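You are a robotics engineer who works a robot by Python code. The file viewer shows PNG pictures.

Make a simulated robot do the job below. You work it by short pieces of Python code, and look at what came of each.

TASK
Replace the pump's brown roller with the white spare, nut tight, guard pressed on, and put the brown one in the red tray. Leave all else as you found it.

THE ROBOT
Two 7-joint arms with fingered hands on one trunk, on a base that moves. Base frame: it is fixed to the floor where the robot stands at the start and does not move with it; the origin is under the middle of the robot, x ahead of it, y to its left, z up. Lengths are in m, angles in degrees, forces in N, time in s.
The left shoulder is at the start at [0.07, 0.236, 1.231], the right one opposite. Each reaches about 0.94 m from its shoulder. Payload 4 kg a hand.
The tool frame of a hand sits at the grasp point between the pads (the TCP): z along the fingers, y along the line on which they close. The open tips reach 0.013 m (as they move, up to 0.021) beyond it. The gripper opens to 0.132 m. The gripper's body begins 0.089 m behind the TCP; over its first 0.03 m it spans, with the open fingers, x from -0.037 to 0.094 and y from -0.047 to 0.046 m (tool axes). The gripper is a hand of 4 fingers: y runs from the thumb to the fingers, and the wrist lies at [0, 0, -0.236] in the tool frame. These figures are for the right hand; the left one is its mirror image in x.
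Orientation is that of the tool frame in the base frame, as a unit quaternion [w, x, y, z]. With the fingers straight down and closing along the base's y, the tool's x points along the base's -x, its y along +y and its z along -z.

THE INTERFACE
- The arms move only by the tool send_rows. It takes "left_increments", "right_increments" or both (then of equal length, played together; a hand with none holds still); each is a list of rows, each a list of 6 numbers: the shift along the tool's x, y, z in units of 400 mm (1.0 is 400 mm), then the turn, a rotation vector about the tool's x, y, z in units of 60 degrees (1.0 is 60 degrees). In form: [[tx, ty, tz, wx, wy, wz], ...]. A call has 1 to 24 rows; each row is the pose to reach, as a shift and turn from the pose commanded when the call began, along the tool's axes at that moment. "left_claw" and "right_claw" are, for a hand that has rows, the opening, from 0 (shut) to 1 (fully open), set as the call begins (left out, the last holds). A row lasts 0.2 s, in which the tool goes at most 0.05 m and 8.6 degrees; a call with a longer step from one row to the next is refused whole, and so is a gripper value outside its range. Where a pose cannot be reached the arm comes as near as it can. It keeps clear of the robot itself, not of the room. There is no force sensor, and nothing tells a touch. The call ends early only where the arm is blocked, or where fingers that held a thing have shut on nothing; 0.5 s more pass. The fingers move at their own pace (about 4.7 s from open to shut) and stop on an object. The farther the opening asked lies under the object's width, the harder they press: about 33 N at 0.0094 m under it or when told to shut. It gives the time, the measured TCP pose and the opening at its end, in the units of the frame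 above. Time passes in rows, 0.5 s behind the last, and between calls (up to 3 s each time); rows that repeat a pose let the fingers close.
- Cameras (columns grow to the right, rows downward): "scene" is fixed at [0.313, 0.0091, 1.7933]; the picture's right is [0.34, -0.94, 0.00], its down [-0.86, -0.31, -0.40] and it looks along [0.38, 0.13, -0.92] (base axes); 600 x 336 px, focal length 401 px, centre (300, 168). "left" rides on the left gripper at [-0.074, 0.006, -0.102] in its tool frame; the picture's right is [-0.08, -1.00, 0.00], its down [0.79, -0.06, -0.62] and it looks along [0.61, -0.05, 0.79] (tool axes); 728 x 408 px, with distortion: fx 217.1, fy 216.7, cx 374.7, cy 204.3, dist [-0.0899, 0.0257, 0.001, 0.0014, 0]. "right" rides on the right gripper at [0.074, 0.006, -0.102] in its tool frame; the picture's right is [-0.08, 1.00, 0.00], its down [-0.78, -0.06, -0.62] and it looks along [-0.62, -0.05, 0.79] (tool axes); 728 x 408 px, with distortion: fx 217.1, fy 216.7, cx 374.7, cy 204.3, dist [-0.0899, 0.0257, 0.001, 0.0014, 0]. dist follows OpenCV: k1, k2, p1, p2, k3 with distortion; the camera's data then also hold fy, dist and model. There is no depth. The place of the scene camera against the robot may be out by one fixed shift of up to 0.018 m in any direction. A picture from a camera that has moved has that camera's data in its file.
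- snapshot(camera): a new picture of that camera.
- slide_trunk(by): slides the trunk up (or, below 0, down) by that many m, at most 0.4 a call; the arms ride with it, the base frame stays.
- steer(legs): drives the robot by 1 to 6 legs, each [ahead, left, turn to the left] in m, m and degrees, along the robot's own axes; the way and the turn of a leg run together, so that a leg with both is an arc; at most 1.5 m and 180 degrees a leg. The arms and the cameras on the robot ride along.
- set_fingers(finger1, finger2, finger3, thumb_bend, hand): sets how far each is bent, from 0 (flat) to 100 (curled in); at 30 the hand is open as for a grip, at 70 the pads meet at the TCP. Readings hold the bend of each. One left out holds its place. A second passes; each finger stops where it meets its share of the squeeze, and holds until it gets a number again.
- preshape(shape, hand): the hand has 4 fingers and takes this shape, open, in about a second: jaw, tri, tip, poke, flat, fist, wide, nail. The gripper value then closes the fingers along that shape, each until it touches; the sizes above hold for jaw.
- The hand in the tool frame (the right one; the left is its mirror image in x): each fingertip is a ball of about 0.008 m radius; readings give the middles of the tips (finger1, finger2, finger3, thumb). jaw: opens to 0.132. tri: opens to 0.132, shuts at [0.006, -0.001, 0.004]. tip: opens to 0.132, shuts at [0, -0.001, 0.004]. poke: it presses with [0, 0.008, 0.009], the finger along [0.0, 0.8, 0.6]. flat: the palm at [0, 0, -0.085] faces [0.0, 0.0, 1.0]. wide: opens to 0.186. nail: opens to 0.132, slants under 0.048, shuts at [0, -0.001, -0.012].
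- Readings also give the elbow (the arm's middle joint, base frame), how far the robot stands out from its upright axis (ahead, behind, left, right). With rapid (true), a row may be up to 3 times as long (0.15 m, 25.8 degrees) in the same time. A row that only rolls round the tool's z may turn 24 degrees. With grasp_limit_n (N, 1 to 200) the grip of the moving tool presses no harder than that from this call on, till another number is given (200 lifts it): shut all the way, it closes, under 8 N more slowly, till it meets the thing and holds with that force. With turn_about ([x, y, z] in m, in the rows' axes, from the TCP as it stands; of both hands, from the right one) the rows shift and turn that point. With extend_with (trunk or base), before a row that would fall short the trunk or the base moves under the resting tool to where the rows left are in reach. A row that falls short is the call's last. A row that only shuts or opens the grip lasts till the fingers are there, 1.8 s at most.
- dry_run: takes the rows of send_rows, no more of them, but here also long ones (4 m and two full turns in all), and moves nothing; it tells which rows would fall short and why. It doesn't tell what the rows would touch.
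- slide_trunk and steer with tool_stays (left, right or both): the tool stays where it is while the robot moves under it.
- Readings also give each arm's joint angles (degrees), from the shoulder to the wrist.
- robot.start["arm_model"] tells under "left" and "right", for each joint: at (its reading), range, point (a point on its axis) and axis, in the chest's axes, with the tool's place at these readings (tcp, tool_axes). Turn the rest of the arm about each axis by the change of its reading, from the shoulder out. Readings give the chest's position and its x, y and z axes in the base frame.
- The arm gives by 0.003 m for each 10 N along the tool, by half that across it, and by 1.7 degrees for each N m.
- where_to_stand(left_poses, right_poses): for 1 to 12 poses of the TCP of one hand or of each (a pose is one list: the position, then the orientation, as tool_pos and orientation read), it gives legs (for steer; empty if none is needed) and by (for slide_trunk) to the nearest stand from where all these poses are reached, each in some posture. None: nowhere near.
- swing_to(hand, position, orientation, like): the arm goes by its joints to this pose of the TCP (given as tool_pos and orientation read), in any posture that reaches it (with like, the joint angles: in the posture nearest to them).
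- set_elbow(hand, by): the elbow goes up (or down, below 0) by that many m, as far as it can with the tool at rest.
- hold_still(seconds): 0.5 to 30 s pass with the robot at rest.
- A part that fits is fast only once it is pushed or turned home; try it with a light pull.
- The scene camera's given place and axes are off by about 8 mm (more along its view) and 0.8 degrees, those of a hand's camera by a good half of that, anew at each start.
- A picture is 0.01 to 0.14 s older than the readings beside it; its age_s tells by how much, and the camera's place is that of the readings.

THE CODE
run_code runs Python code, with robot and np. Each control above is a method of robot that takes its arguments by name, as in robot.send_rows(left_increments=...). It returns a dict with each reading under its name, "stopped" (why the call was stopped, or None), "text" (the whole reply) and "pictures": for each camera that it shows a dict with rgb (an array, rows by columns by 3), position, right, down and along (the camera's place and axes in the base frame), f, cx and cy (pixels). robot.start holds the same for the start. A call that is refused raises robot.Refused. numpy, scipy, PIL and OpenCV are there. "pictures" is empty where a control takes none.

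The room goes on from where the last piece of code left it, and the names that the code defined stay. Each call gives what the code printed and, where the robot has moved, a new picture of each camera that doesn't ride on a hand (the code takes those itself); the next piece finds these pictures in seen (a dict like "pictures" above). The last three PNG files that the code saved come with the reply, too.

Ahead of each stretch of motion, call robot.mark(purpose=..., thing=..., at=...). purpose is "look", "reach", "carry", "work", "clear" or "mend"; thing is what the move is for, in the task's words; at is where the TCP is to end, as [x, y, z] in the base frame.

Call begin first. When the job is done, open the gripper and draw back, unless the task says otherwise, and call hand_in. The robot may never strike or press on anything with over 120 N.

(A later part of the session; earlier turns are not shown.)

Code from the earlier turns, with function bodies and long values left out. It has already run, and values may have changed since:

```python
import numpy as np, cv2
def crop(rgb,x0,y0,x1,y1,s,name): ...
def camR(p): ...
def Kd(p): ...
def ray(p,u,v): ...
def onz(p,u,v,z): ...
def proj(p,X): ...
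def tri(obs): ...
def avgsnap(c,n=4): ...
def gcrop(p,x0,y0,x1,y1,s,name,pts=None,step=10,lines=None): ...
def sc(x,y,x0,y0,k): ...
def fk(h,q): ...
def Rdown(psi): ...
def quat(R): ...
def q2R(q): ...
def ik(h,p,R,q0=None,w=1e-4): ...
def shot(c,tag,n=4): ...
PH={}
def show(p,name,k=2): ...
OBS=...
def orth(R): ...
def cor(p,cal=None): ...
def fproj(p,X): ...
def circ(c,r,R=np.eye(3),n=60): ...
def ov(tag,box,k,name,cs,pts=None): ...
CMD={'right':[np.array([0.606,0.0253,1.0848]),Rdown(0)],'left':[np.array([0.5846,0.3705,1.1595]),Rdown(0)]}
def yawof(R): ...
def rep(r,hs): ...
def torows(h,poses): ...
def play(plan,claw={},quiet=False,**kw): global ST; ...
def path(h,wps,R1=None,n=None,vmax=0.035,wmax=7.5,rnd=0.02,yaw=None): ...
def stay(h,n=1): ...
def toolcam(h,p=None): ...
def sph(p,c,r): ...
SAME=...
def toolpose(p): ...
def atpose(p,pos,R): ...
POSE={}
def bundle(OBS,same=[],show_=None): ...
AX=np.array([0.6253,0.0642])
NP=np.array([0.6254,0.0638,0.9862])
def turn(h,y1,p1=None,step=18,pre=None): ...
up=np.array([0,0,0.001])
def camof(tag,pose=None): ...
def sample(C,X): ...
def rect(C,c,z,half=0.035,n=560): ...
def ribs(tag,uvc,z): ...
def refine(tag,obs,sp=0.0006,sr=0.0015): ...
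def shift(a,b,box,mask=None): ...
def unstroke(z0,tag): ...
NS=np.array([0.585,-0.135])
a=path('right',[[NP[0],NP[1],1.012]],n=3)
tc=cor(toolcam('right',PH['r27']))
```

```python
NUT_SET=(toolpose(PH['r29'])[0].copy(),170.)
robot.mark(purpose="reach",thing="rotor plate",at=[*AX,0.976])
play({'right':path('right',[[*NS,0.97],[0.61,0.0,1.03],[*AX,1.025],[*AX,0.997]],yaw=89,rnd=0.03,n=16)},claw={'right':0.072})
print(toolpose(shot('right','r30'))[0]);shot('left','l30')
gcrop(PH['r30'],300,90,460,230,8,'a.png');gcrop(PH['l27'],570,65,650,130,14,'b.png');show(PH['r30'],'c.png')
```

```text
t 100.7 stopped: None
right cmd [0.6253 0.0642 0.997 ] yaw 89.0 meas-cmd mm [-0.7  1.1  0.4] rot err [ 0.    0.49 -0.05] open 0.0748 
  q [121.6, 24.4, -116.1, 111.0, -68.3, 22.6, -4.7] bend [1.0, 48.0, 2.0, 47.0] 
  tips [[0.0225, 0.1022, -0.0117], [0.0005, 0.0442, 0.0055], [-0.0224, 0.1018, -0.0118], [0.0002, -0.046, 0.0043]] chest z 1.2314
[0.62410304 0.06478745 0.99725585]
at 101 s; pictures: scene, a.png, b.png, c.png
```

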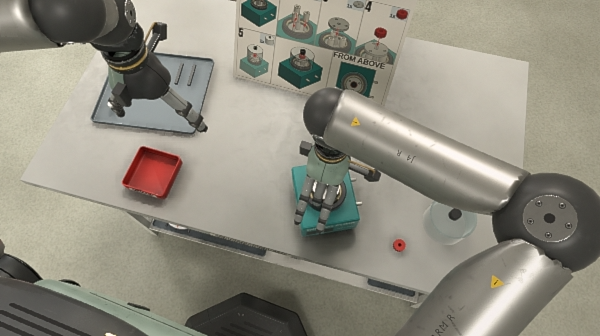

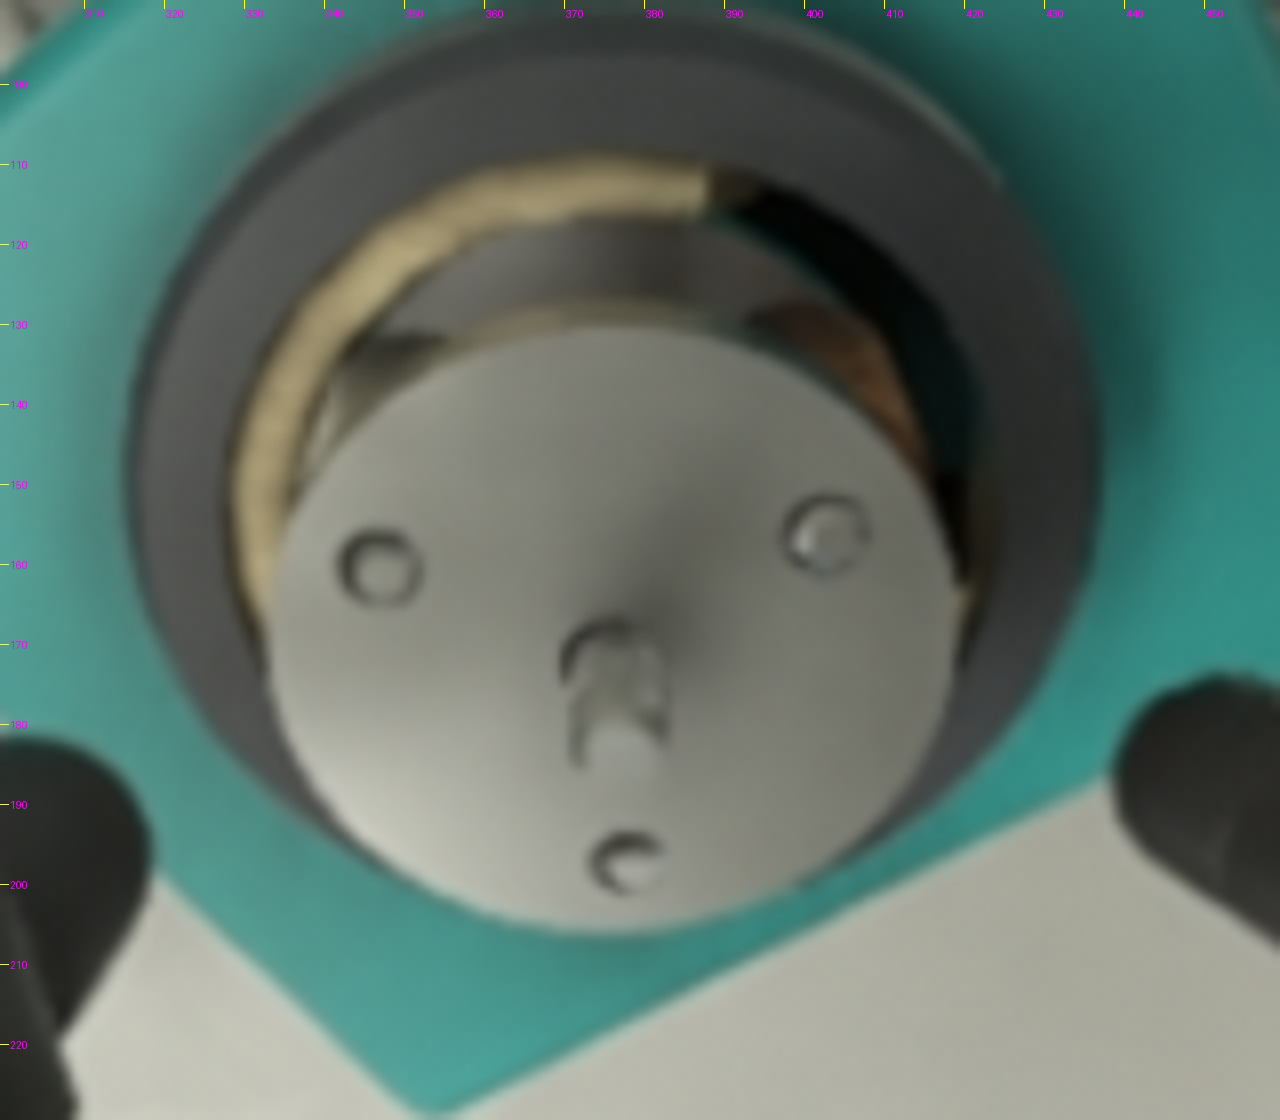

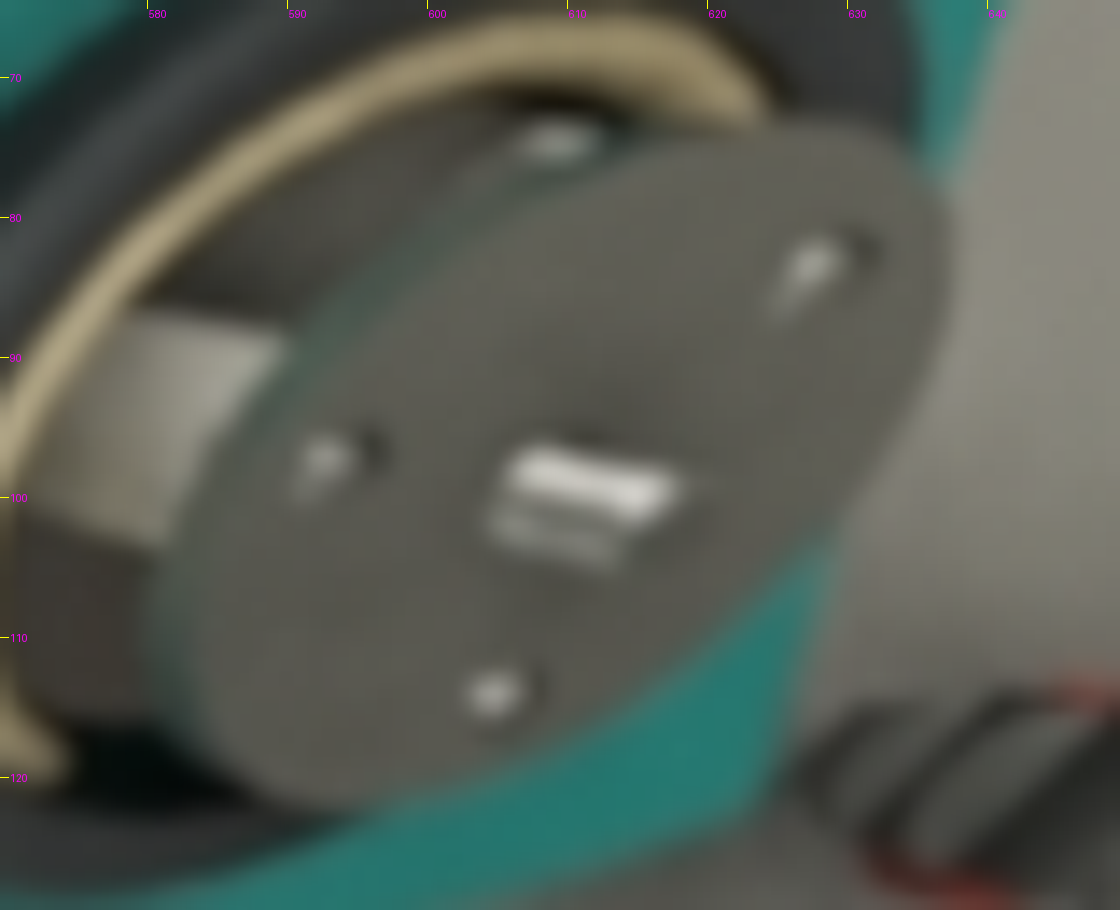

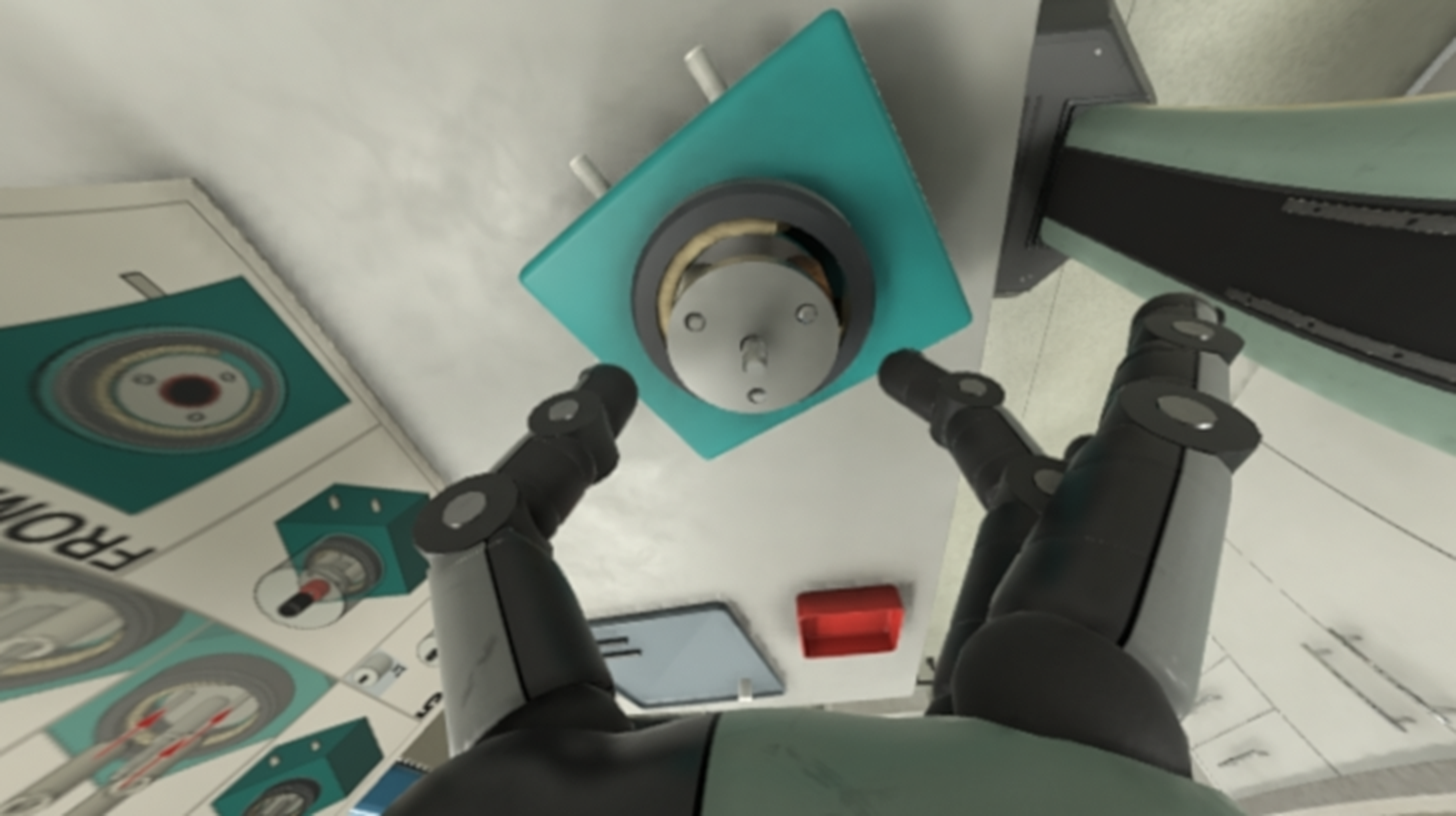

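```python
new={'r30':{'pinR':(347,160.6),'pinN':(402.7,156.4),'pinL':(378.2,197.5),'pFR':(417.5,3.5),'pBR':(258.5,139),'pBL':(353.3,229.5),'pFL':(486.5,160.5),'cardBR':(96,88.5),'tFL':(457,347.5)},
'r14':{'pinR':(351.3,164.8),'pinN':(408,174.8)},'r19':{'pinR':(346.7,166.6),'pinN':(405.7,163.6)},'r16':{'pinL':(364.7,153.3),'pinR':(409.3,184)},
'r17':{'pinL':(383.6,151.2),'pinN':(347.6,189.6)},'r11':{'nuttop':(377.3,196.2),'pinL':(384.4,152.7)},'r13':{'pinN':(347.3,173.8),'pinL':(406,170)}}
for t,d in new.items():
    for k,uv in d.items():OBS[k][t]=uv
CAL,PT=bundle(OBS,SAME,['kno','pin','pFL','tFR','nut','car','whi','red'])
for t in ['r11','r16','r30']:print(t,POSE[t][0],toolpose(PH[t])[0])
AX=np.mean([PT[k][:2] for k in ['pinL','pinR','pinN']],0);print(AX)
def ov(tag,box,k,name,cs,pts=None):
    p=camof(tag);gcrop(p,*box,k,name,lines=[fproj(p,c) for c in cs],pts=None if pts is None else fproj(p,np.array(pts)))
zt=PT['pinL'][2]
cs=[circ([*AX,z],rr) for z,rr in [(zt,0.029),(zt-0.004,0.029)]]
ov('r30',(320,110,440,220),9,'a.png',cs);ov('r10',(320,110,440,220),9,'b.png',cs);ov('l27',(570,65,650,130),12,'c.png',cs)
```

```text
rms 0.5795465076766774 max 3.0911912847737915
[[-0.0007  0.0053  0.0138 -0.0015 -0.001  -0.0048  0.0033  0.0042  0.0028  0.0048  0.0037  0.0025]
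 [ 0.0012  0.0036  0.0013  0.0017  0.002   0.0027  0.0017  0.0016  0.0012  0.0045  0.0029  0.0028]
 [-0.0016  0.0008 -0.0007 -0.0011 -0.0002 -0.0037  0.0004  0.0004  0.0006  0.0021  0.0021  0.0022]]
knob [0.6252 0.0641 1.0126] [0.0004 0.0002 0.0008]
pinL [0.6256 0.0849 0.9716] [0.0002 0.0002 0.0006]
pinR [0.6433 0.0533 0.9715] [0.0002 0.0002 0.0006]
pinN [0.6071 0.0536 0.9716] [0.0002 0.0002 0.0006]
pFL [0.5312 0.0827 0.9324] [0.0004 0.0004 0.0008]
tFR [ 0.525  -0.4043  0.8592] [0.0012 0.002  0.0018]
redFR [0.6083 0.4288 0.8896] [0.0011 0.0017 0.0016]
redFL [0.6024 0.5308 0.8896] [0.0015 0.002  0.0016]
redNL [0.4973 0.526  0.8895] [0.0014 0.0022 0.0016]
redNR [0.5026 0.4236 0.8896] [0.0013 0.0018 0.0016]
cardBR [ 0.9127 -0.0027  0.8585] [0.0043 0.0009 0.0037]
white [0.6813 0.6576 0.9036] [0.0018 0.0053 0.0066]
nuttop [0.6252 0.0638 0.9861] [0.0003 0.0003 0.0008]
r11 [0.62539197 0.06397488 0.9859308 ] [0.62530295 0.06399499 0.98596395]
r16 [0.62497932 0.06445375 0.98883166] [0.62468361 0.0643132  0.98888139]
r30 [0.62469773 0.06503178 0.99695735] [0.62410304 0.06478745 0.99725585]
[0.62533905 0.0639352 ]
at 101 s; pictures: a.png, b.png, c.png
```

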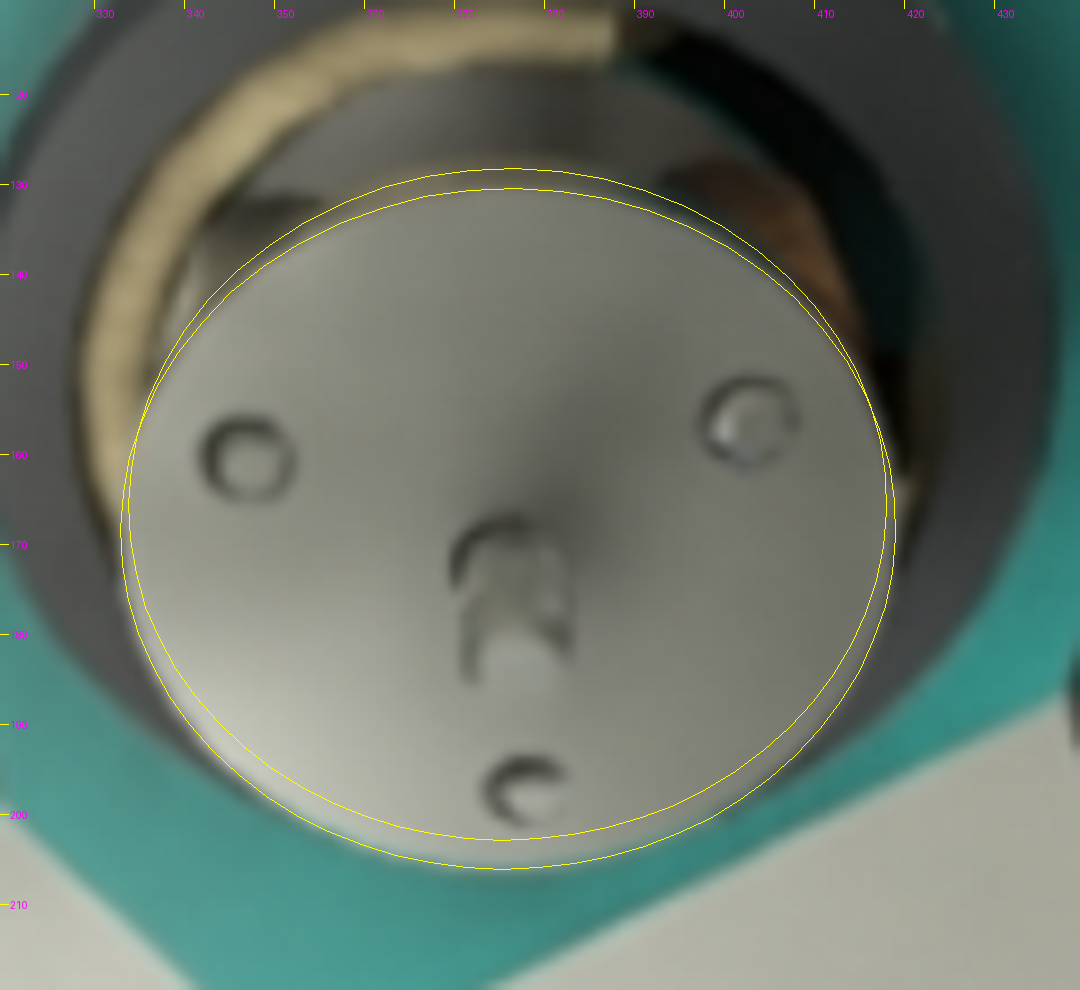

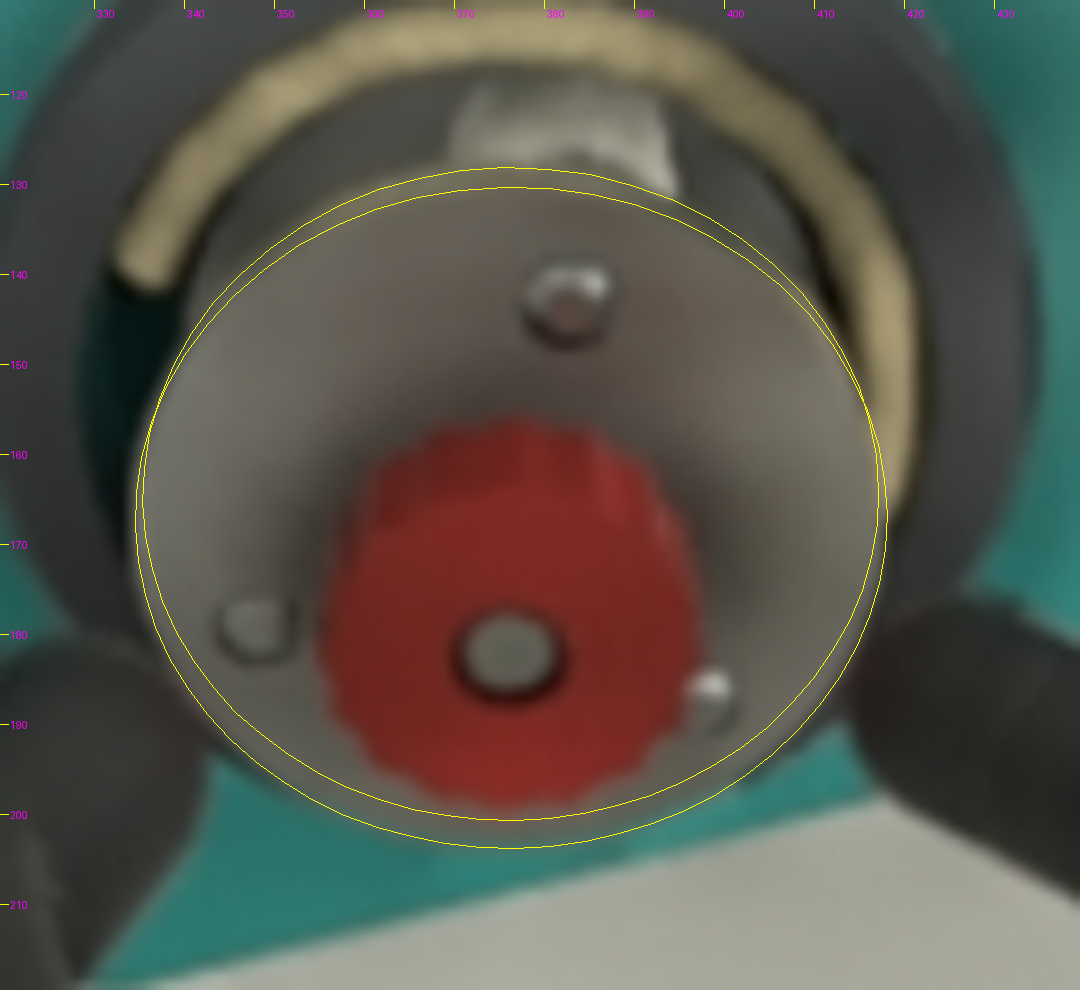

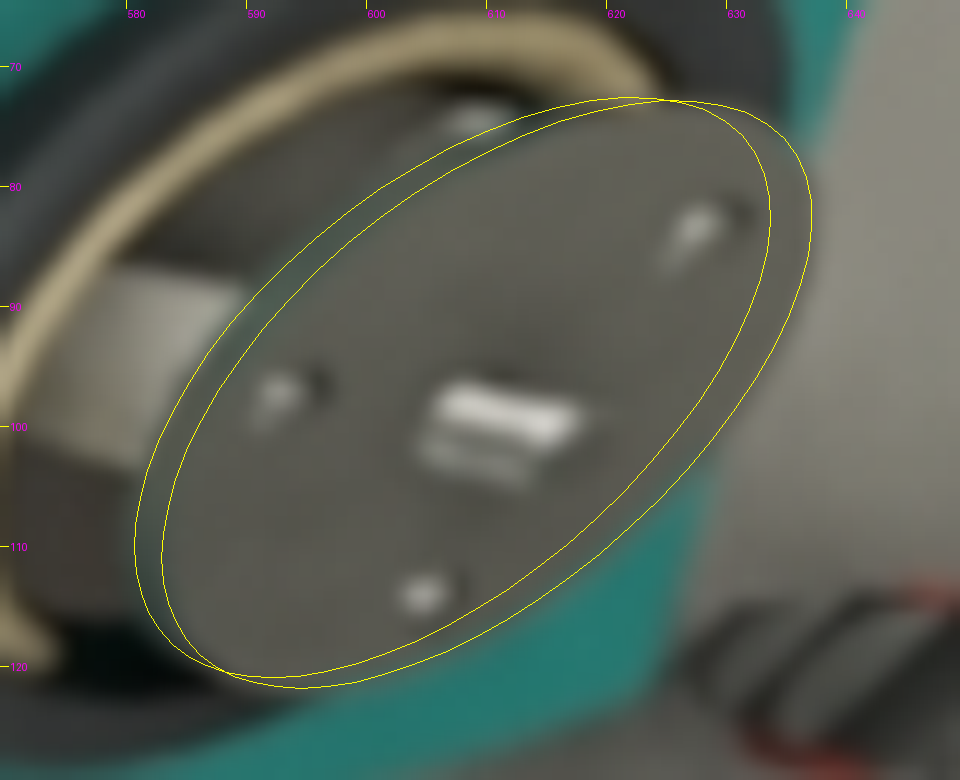

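```python
PP=np.array([0.6257,0.0634,0.9732])
play({'right':path('right',[PP],n=5)},claw={'right':0.068},grasp_limit_n=10)
print(toolpose(shot('right','r31'))[0]);shot('left','l31')
ov('r31',(300,110,460,240),8,'a.png',cs,pts=[PT[k] for k in ['pinL','pinR','pinN']]);gcrop(PH['l31'],540,45,690,150,7,'b.png')
```

```text
t 102.8 stopped: None
right cmd [0.6257 0.0634 0.9732] yaw 89.0 meas-cmd mm [0.4 0.6 0.9] rot err [0.16 0.32 0.03] open 0.0679 
  q [119.0, 24.4, -117.2, 111.2, -67.1, 19.6, -4.7] bend [1.0, 50.0, 1.0, 49.0] 
  tips [[0.0229, 0.103, -0.0119], [-0.0001, 0.0419, 0.0048], [-0.0223, 0.1033, -0.0132], [-0.0004, -0.044, 0.0035]] chest z 1.2314
[0.62511368 0.06384731 0.97419005]
at 103 s; pictures: scene, a.png, b.png
```

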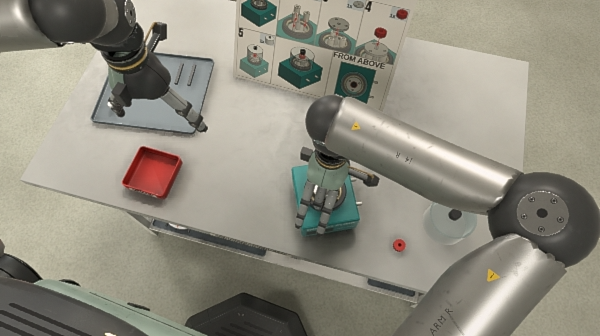

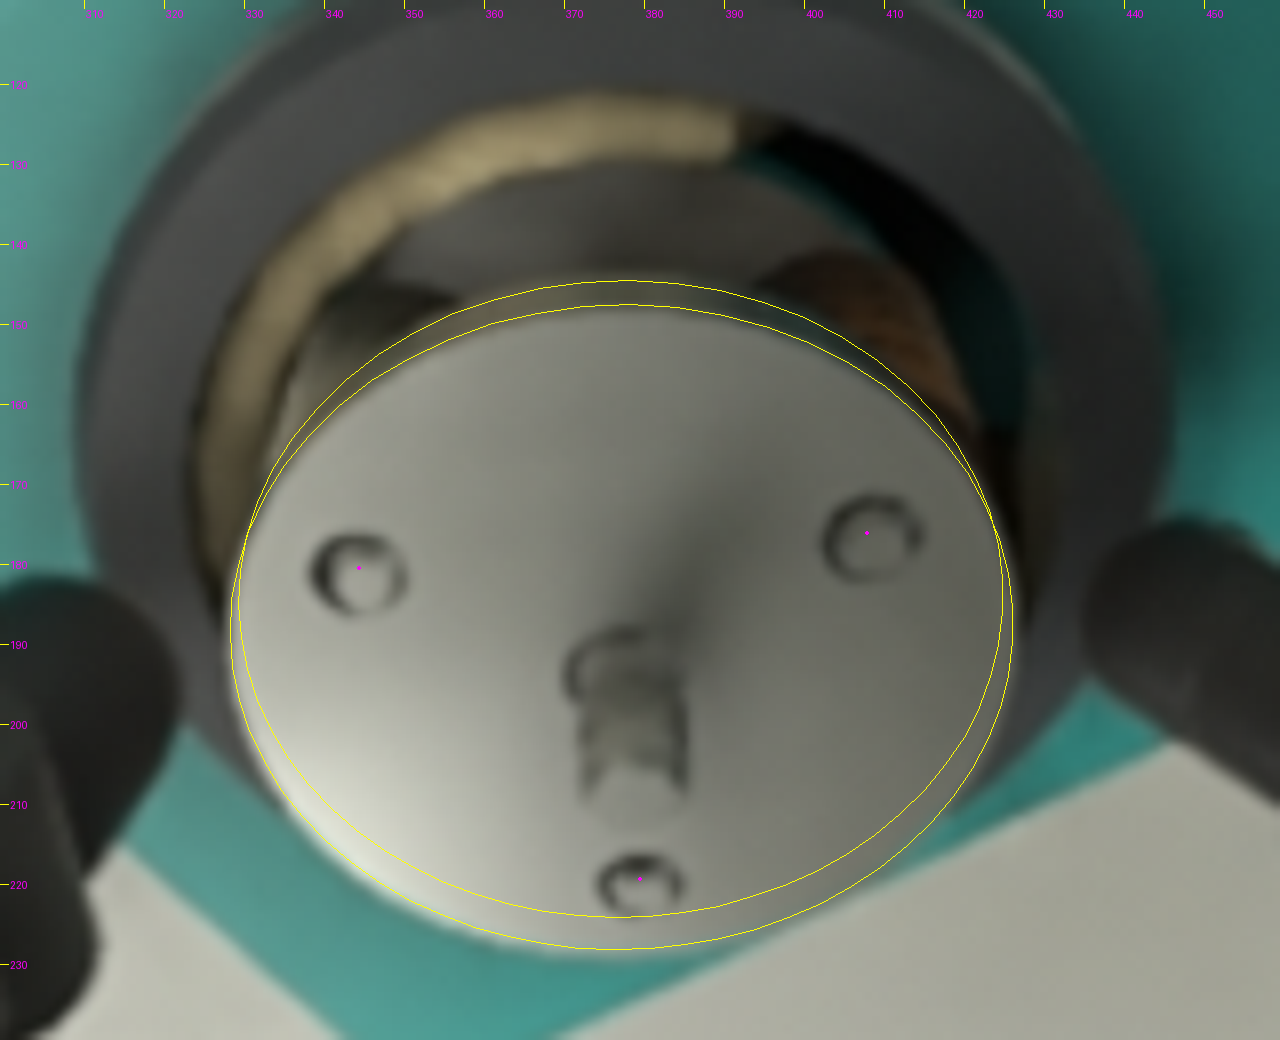

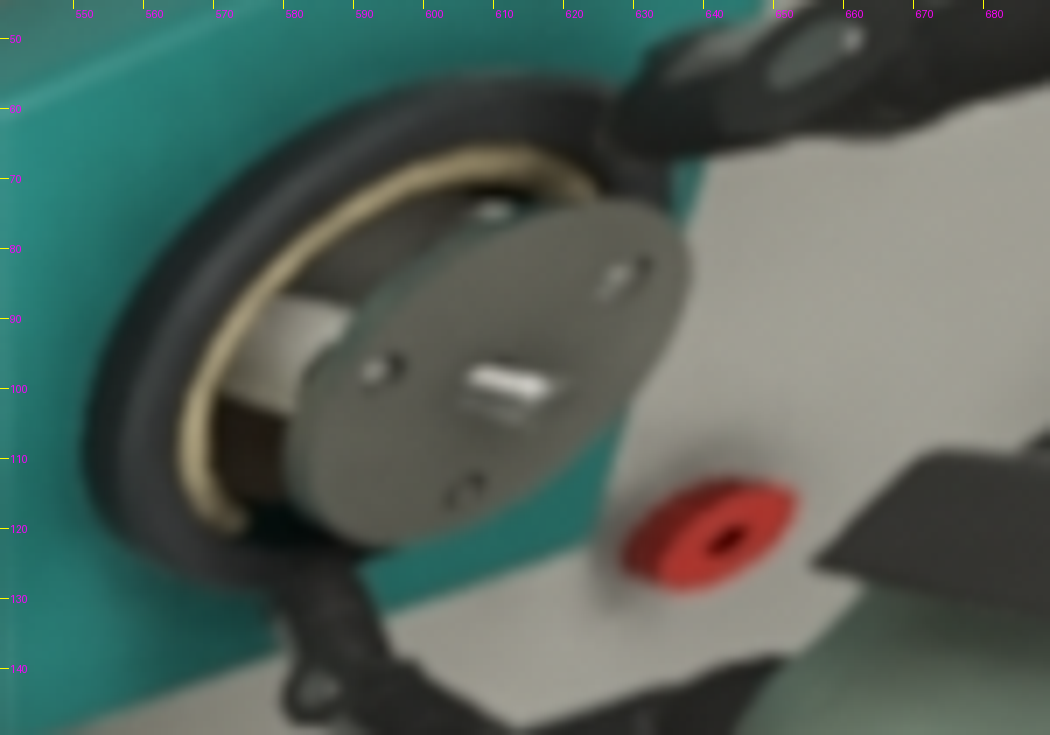

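```python
play({'right':stay('right',1)},claw={'right':0.046})
print(toolpose(shot('right','r32'))[0]);shot('left','l32')
gcrop(PH['r32'],300,110,460,240,8,'a.png');gcrop(PH['l32'],540,45,690,150,7,'b.png')
```

```text
t 103.9 stopped: None
right cmd [0.6257 0.0634 0.9732] yaw 89.0 meas-cmd mm [0.6 0.8 1. ] rot err [0.16 0.32 0.03] open 0.0533 
  q [119.0, 24.3, -117.1, 111.1, -67.1, 19.6, -4.7] bend [9.0, 54.0, 9.0, 53.0] 
  tips [[0.0227, 0.0949, -0.0053], [-0.0005, 0.0342, 0.0048], [-0.0238, 0.0949, -0.0061], [0.0006, -0.0368, 0.0028]] chest z 1.2314
[0.62536436 0.06409253 0.97433659]
at 104 s; pictures: scene, a.png, b.png
```

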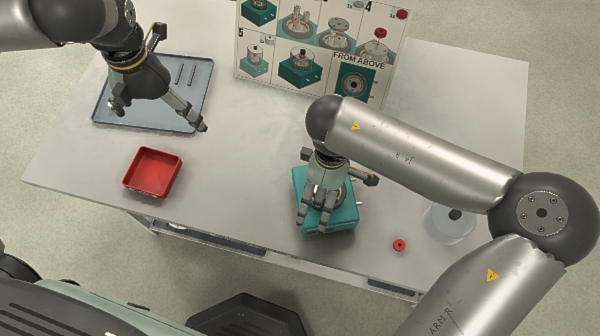

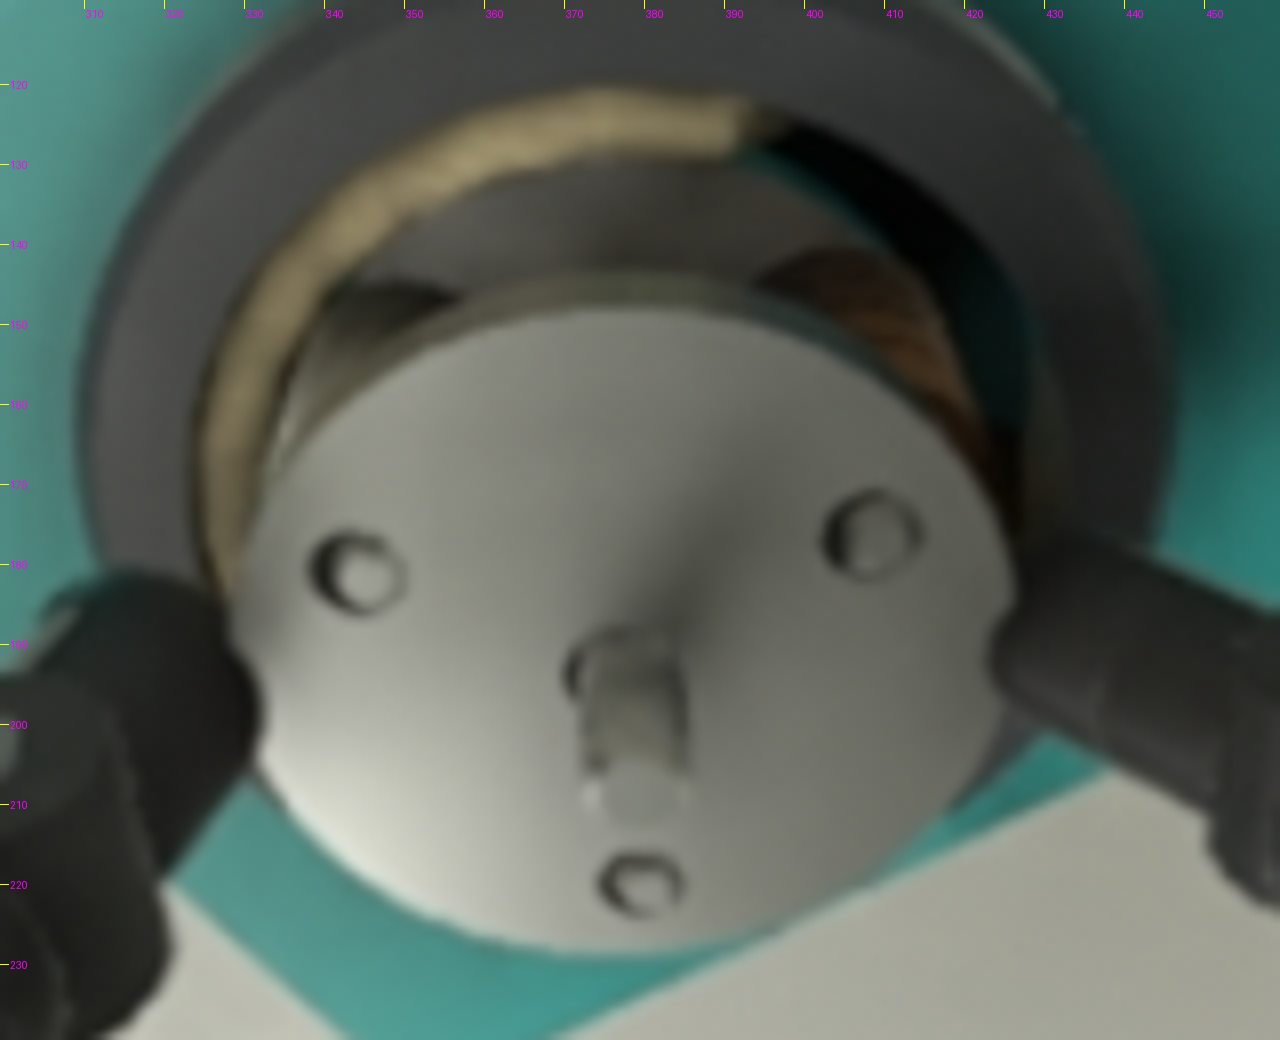

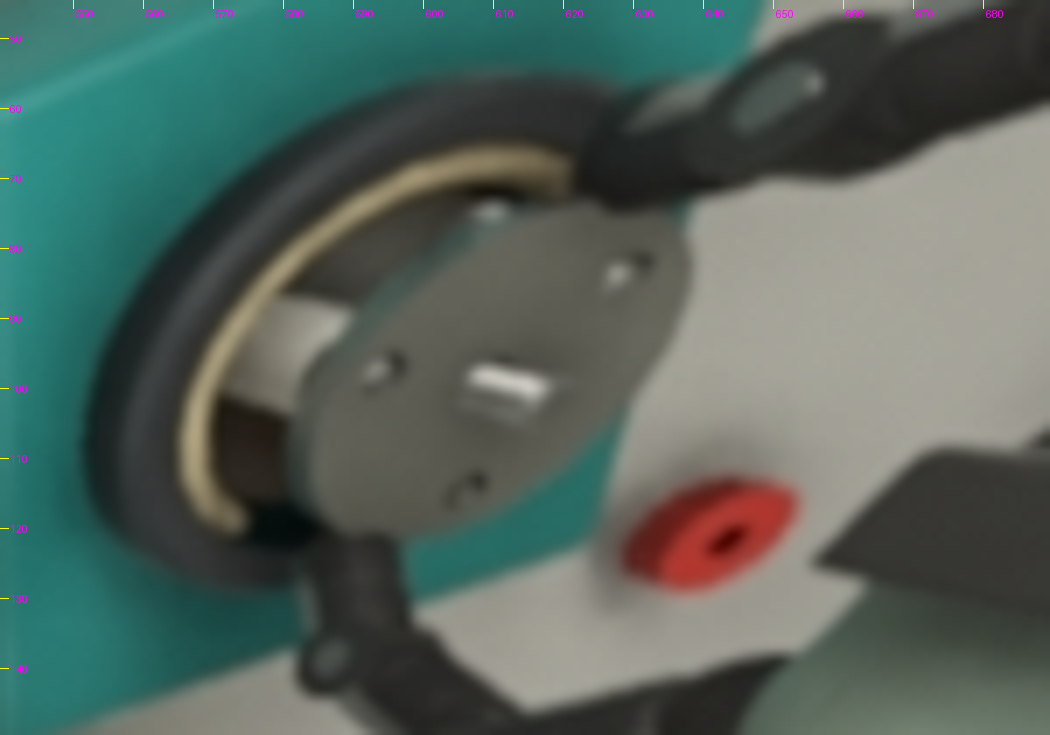

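```python
robot.mark(purpose="carry",thing="rotor plate",at=[0.62,-0.17,1.02])
play({'right':path('right',[PP+26*up],n=7)})
print(toolpose(shot('right','r33'))[0]);shot('left','l33')
gcrop(PH['r33'],300,110,460,240,8,'a.png');gcrop(PH['l33'],540,45,690,150,7,'b.png')
```

```text
t 105.6 stopped: None
right cmd [0.6257 0.0634 0.9992] yaw 89.0 meas-cmd mm [ 0.7  1.  -0.3] rot err [0.16 0.32 0.03] open 0.053 
  q [121.3, 24.7, -115.6, 110.8, -68.9, 22.5, -5.3] bend [27.0, 54.0, 27.0, 54.0] 
  tips [[0.0236, 0.0782, 0.0041], [-0.0005, 0.0342, 0.0048], [-0.0233, 0.0777, 0.005], [0.0001, -0.0358, 0.0032]] chest z 1.2314
[0.62606932 0.06424153 0.99883302]
at 106 s; pictures: scene, a.png, b.png
```

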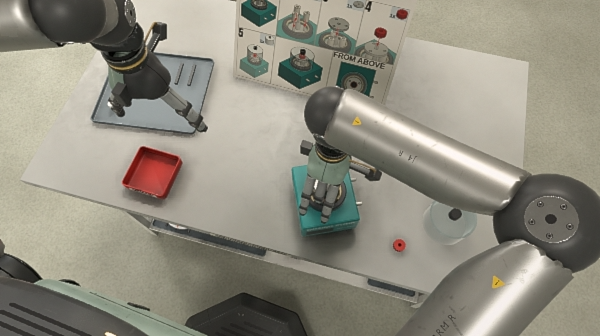

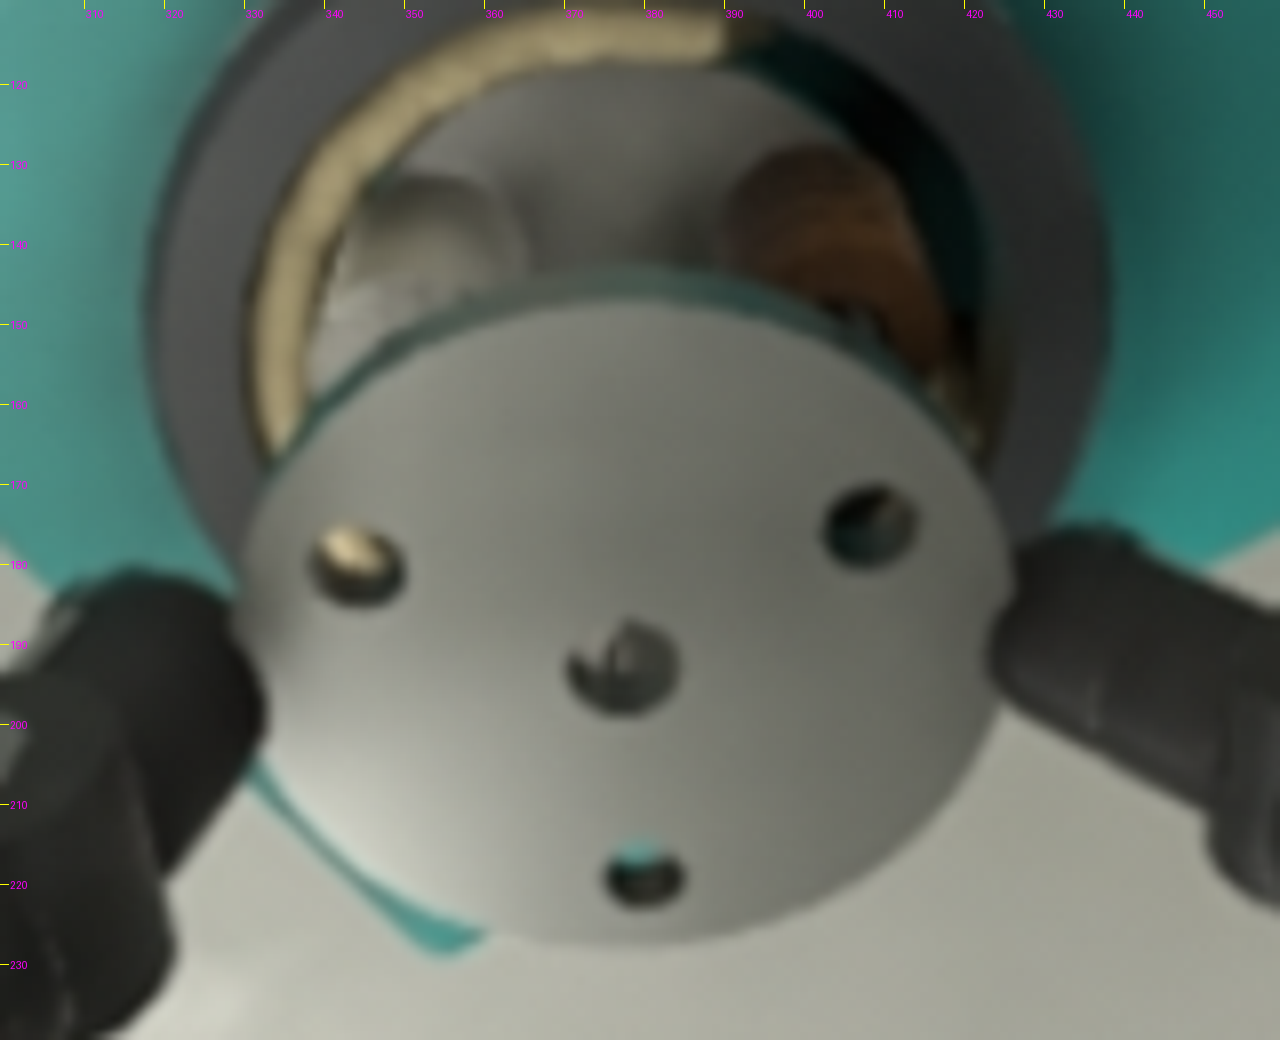

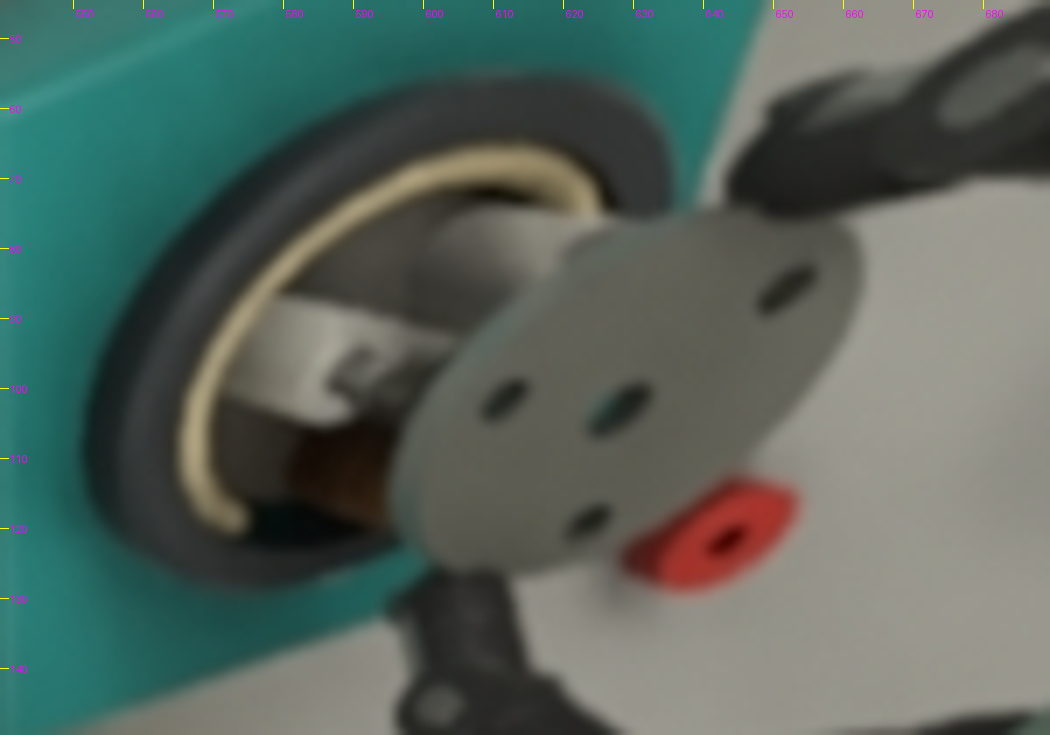

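```python
print(np.mean([toolpose(PH[t])[0] for t in ['l14','l20','l25','l27','l30','l31','l33']],0),CMD['left'][0])
PN=PT['pinN'].copy()
robot.mark(purpose="reach",thing="brown roller",at=[PN[0],PN[1],0.965])
ST=robot.preshape(shape="tip",hand="left");rep(ST,['left'])
PARK=np.array([0.655,-0.14,1.01])
pr=path('right',[PP+37*up,PARK],n=10,rnd=0.01)
pl=path('left',[[PN[0],PN[1]+0.03,1.06],[PN[0],PN[1],1.03],[PN[0],PN[1],1.0]],yaw=29.5,n=18,rnd=0.03)
print(robot.dry_run(left_increments=torows('left',pl),right_increments=torows('right',pr+[pr[-1]]*8))['text'])
```

```text
[0.58424249 0.37010932 1.16037423] [0.5846 0.3705 1.1595]
t 106.5 stopped: None
left cmd [0.5846 0.3705 1.1595] yaw 0.0 meas-cmd mm [-0.7 -0.6 -0.2] rot err [-0.11  0.    0.11] open 0.1319 
  q [144.3, 38.4, -115.2, 115.0, -83.8, 41.7, -110.5] bend [1.0, 30.0, 1.0, 25.0] 
  tips [[-0.0228, 0.1016, -0.0105], [0.0007, 0.0746, 0.005], [0.0232, 0.1014, -0.0107], [0.0002, -0.076, 0.0028]] chest z 1.2314
every row is in reach
left fingertips at the last pose, as now bent (base frame): [[0.575, 0.153, 1.013], [0.569, 0.118, 0.997], [0.535, 0.131, 1.013], [0.643, -0.013, 0.999]]
right fingertips at the last pose, as now bent (base frame): [[0.576, -0.161, 1.006], [0.621, -0.138, 1.005], [0.577, -0.115, 1.006], [0.691, -0.14, 1.007]]
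at 107 s; pictures: scene
```

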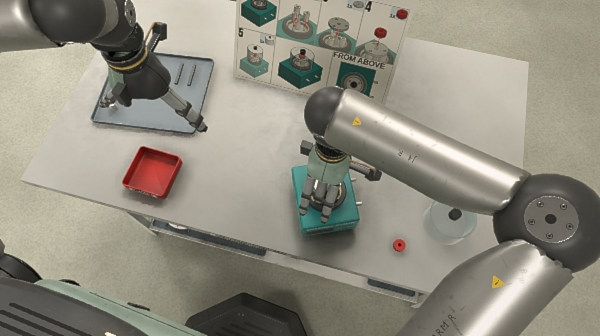

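```python
CMD['left'][0]=np.array([0.5842,0.3701,1.1603])
pl=path('left',[[PN[0],PN[1]+0.03,1.06],[PN[0],PN[1],1.03],[PN[0],PN[1],1.0]],yaw=29.5,n=18,rnd=0.03)
play({'right':pr,'left':pl},claw={'left':0.032})
print(toolpose(shot('left','l34'))[0],toolpose(shot('right','r34'))[0])
show(PH['r34'],'a.png');show(PH['l34'],'b.png')
ov('l34',(300,90,460,230),8,'c.png',[],pts=[PT[k] for k in ['pinL','pinR','pinN','nuttop']])
```

```text
t 111.3 stopped: None
right cmd [ 0.655 -0.14   1.01 ] yaw 89.0 meas-cmd mm [ 0.9  1.6 -0.1] rot err [0.   0.16 0.19] open 0.053 
  q [129.8, 46.5, -129.7, 106.7, -74.2, 22.5, -35.2] bend [27.0, 54.0, 27.0, 54.0] 
  tips [[0.0236, 0.0782, 0.0041], [-0.0005, 0.0342, 0.0048], [-0.0233, 0.0777, 0.005], [0.0001, -0.0358, 0.0032]] chest z 1.2309
left cmd [0.6071 0.0536 1.    ] yaw 29.5 meas-cmd mm [-1.2 -0.   2.1] rot err [-0.06  0.22 -0.18] open 0.0331 
  q [120.1, -8.2, -110.8, 88.3, -65.2, 30.5, -52.9] bend [2.0, 61.0, 2.0, 60.0] 
  tips [[-0.023, 0.1006, -0.0096], [0.0, 0.0241, 0.005], [0.0231, 0.0994, -0.0095], [-0.0009, -0.0259, 0.002]] chest z 1.2309
[0.606048   0.05382263 1.00151161] [ 0.65541006 -0.13880523  1.01004502]
at 111 s; pictures: scene, a.png, b.png, c.png
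```

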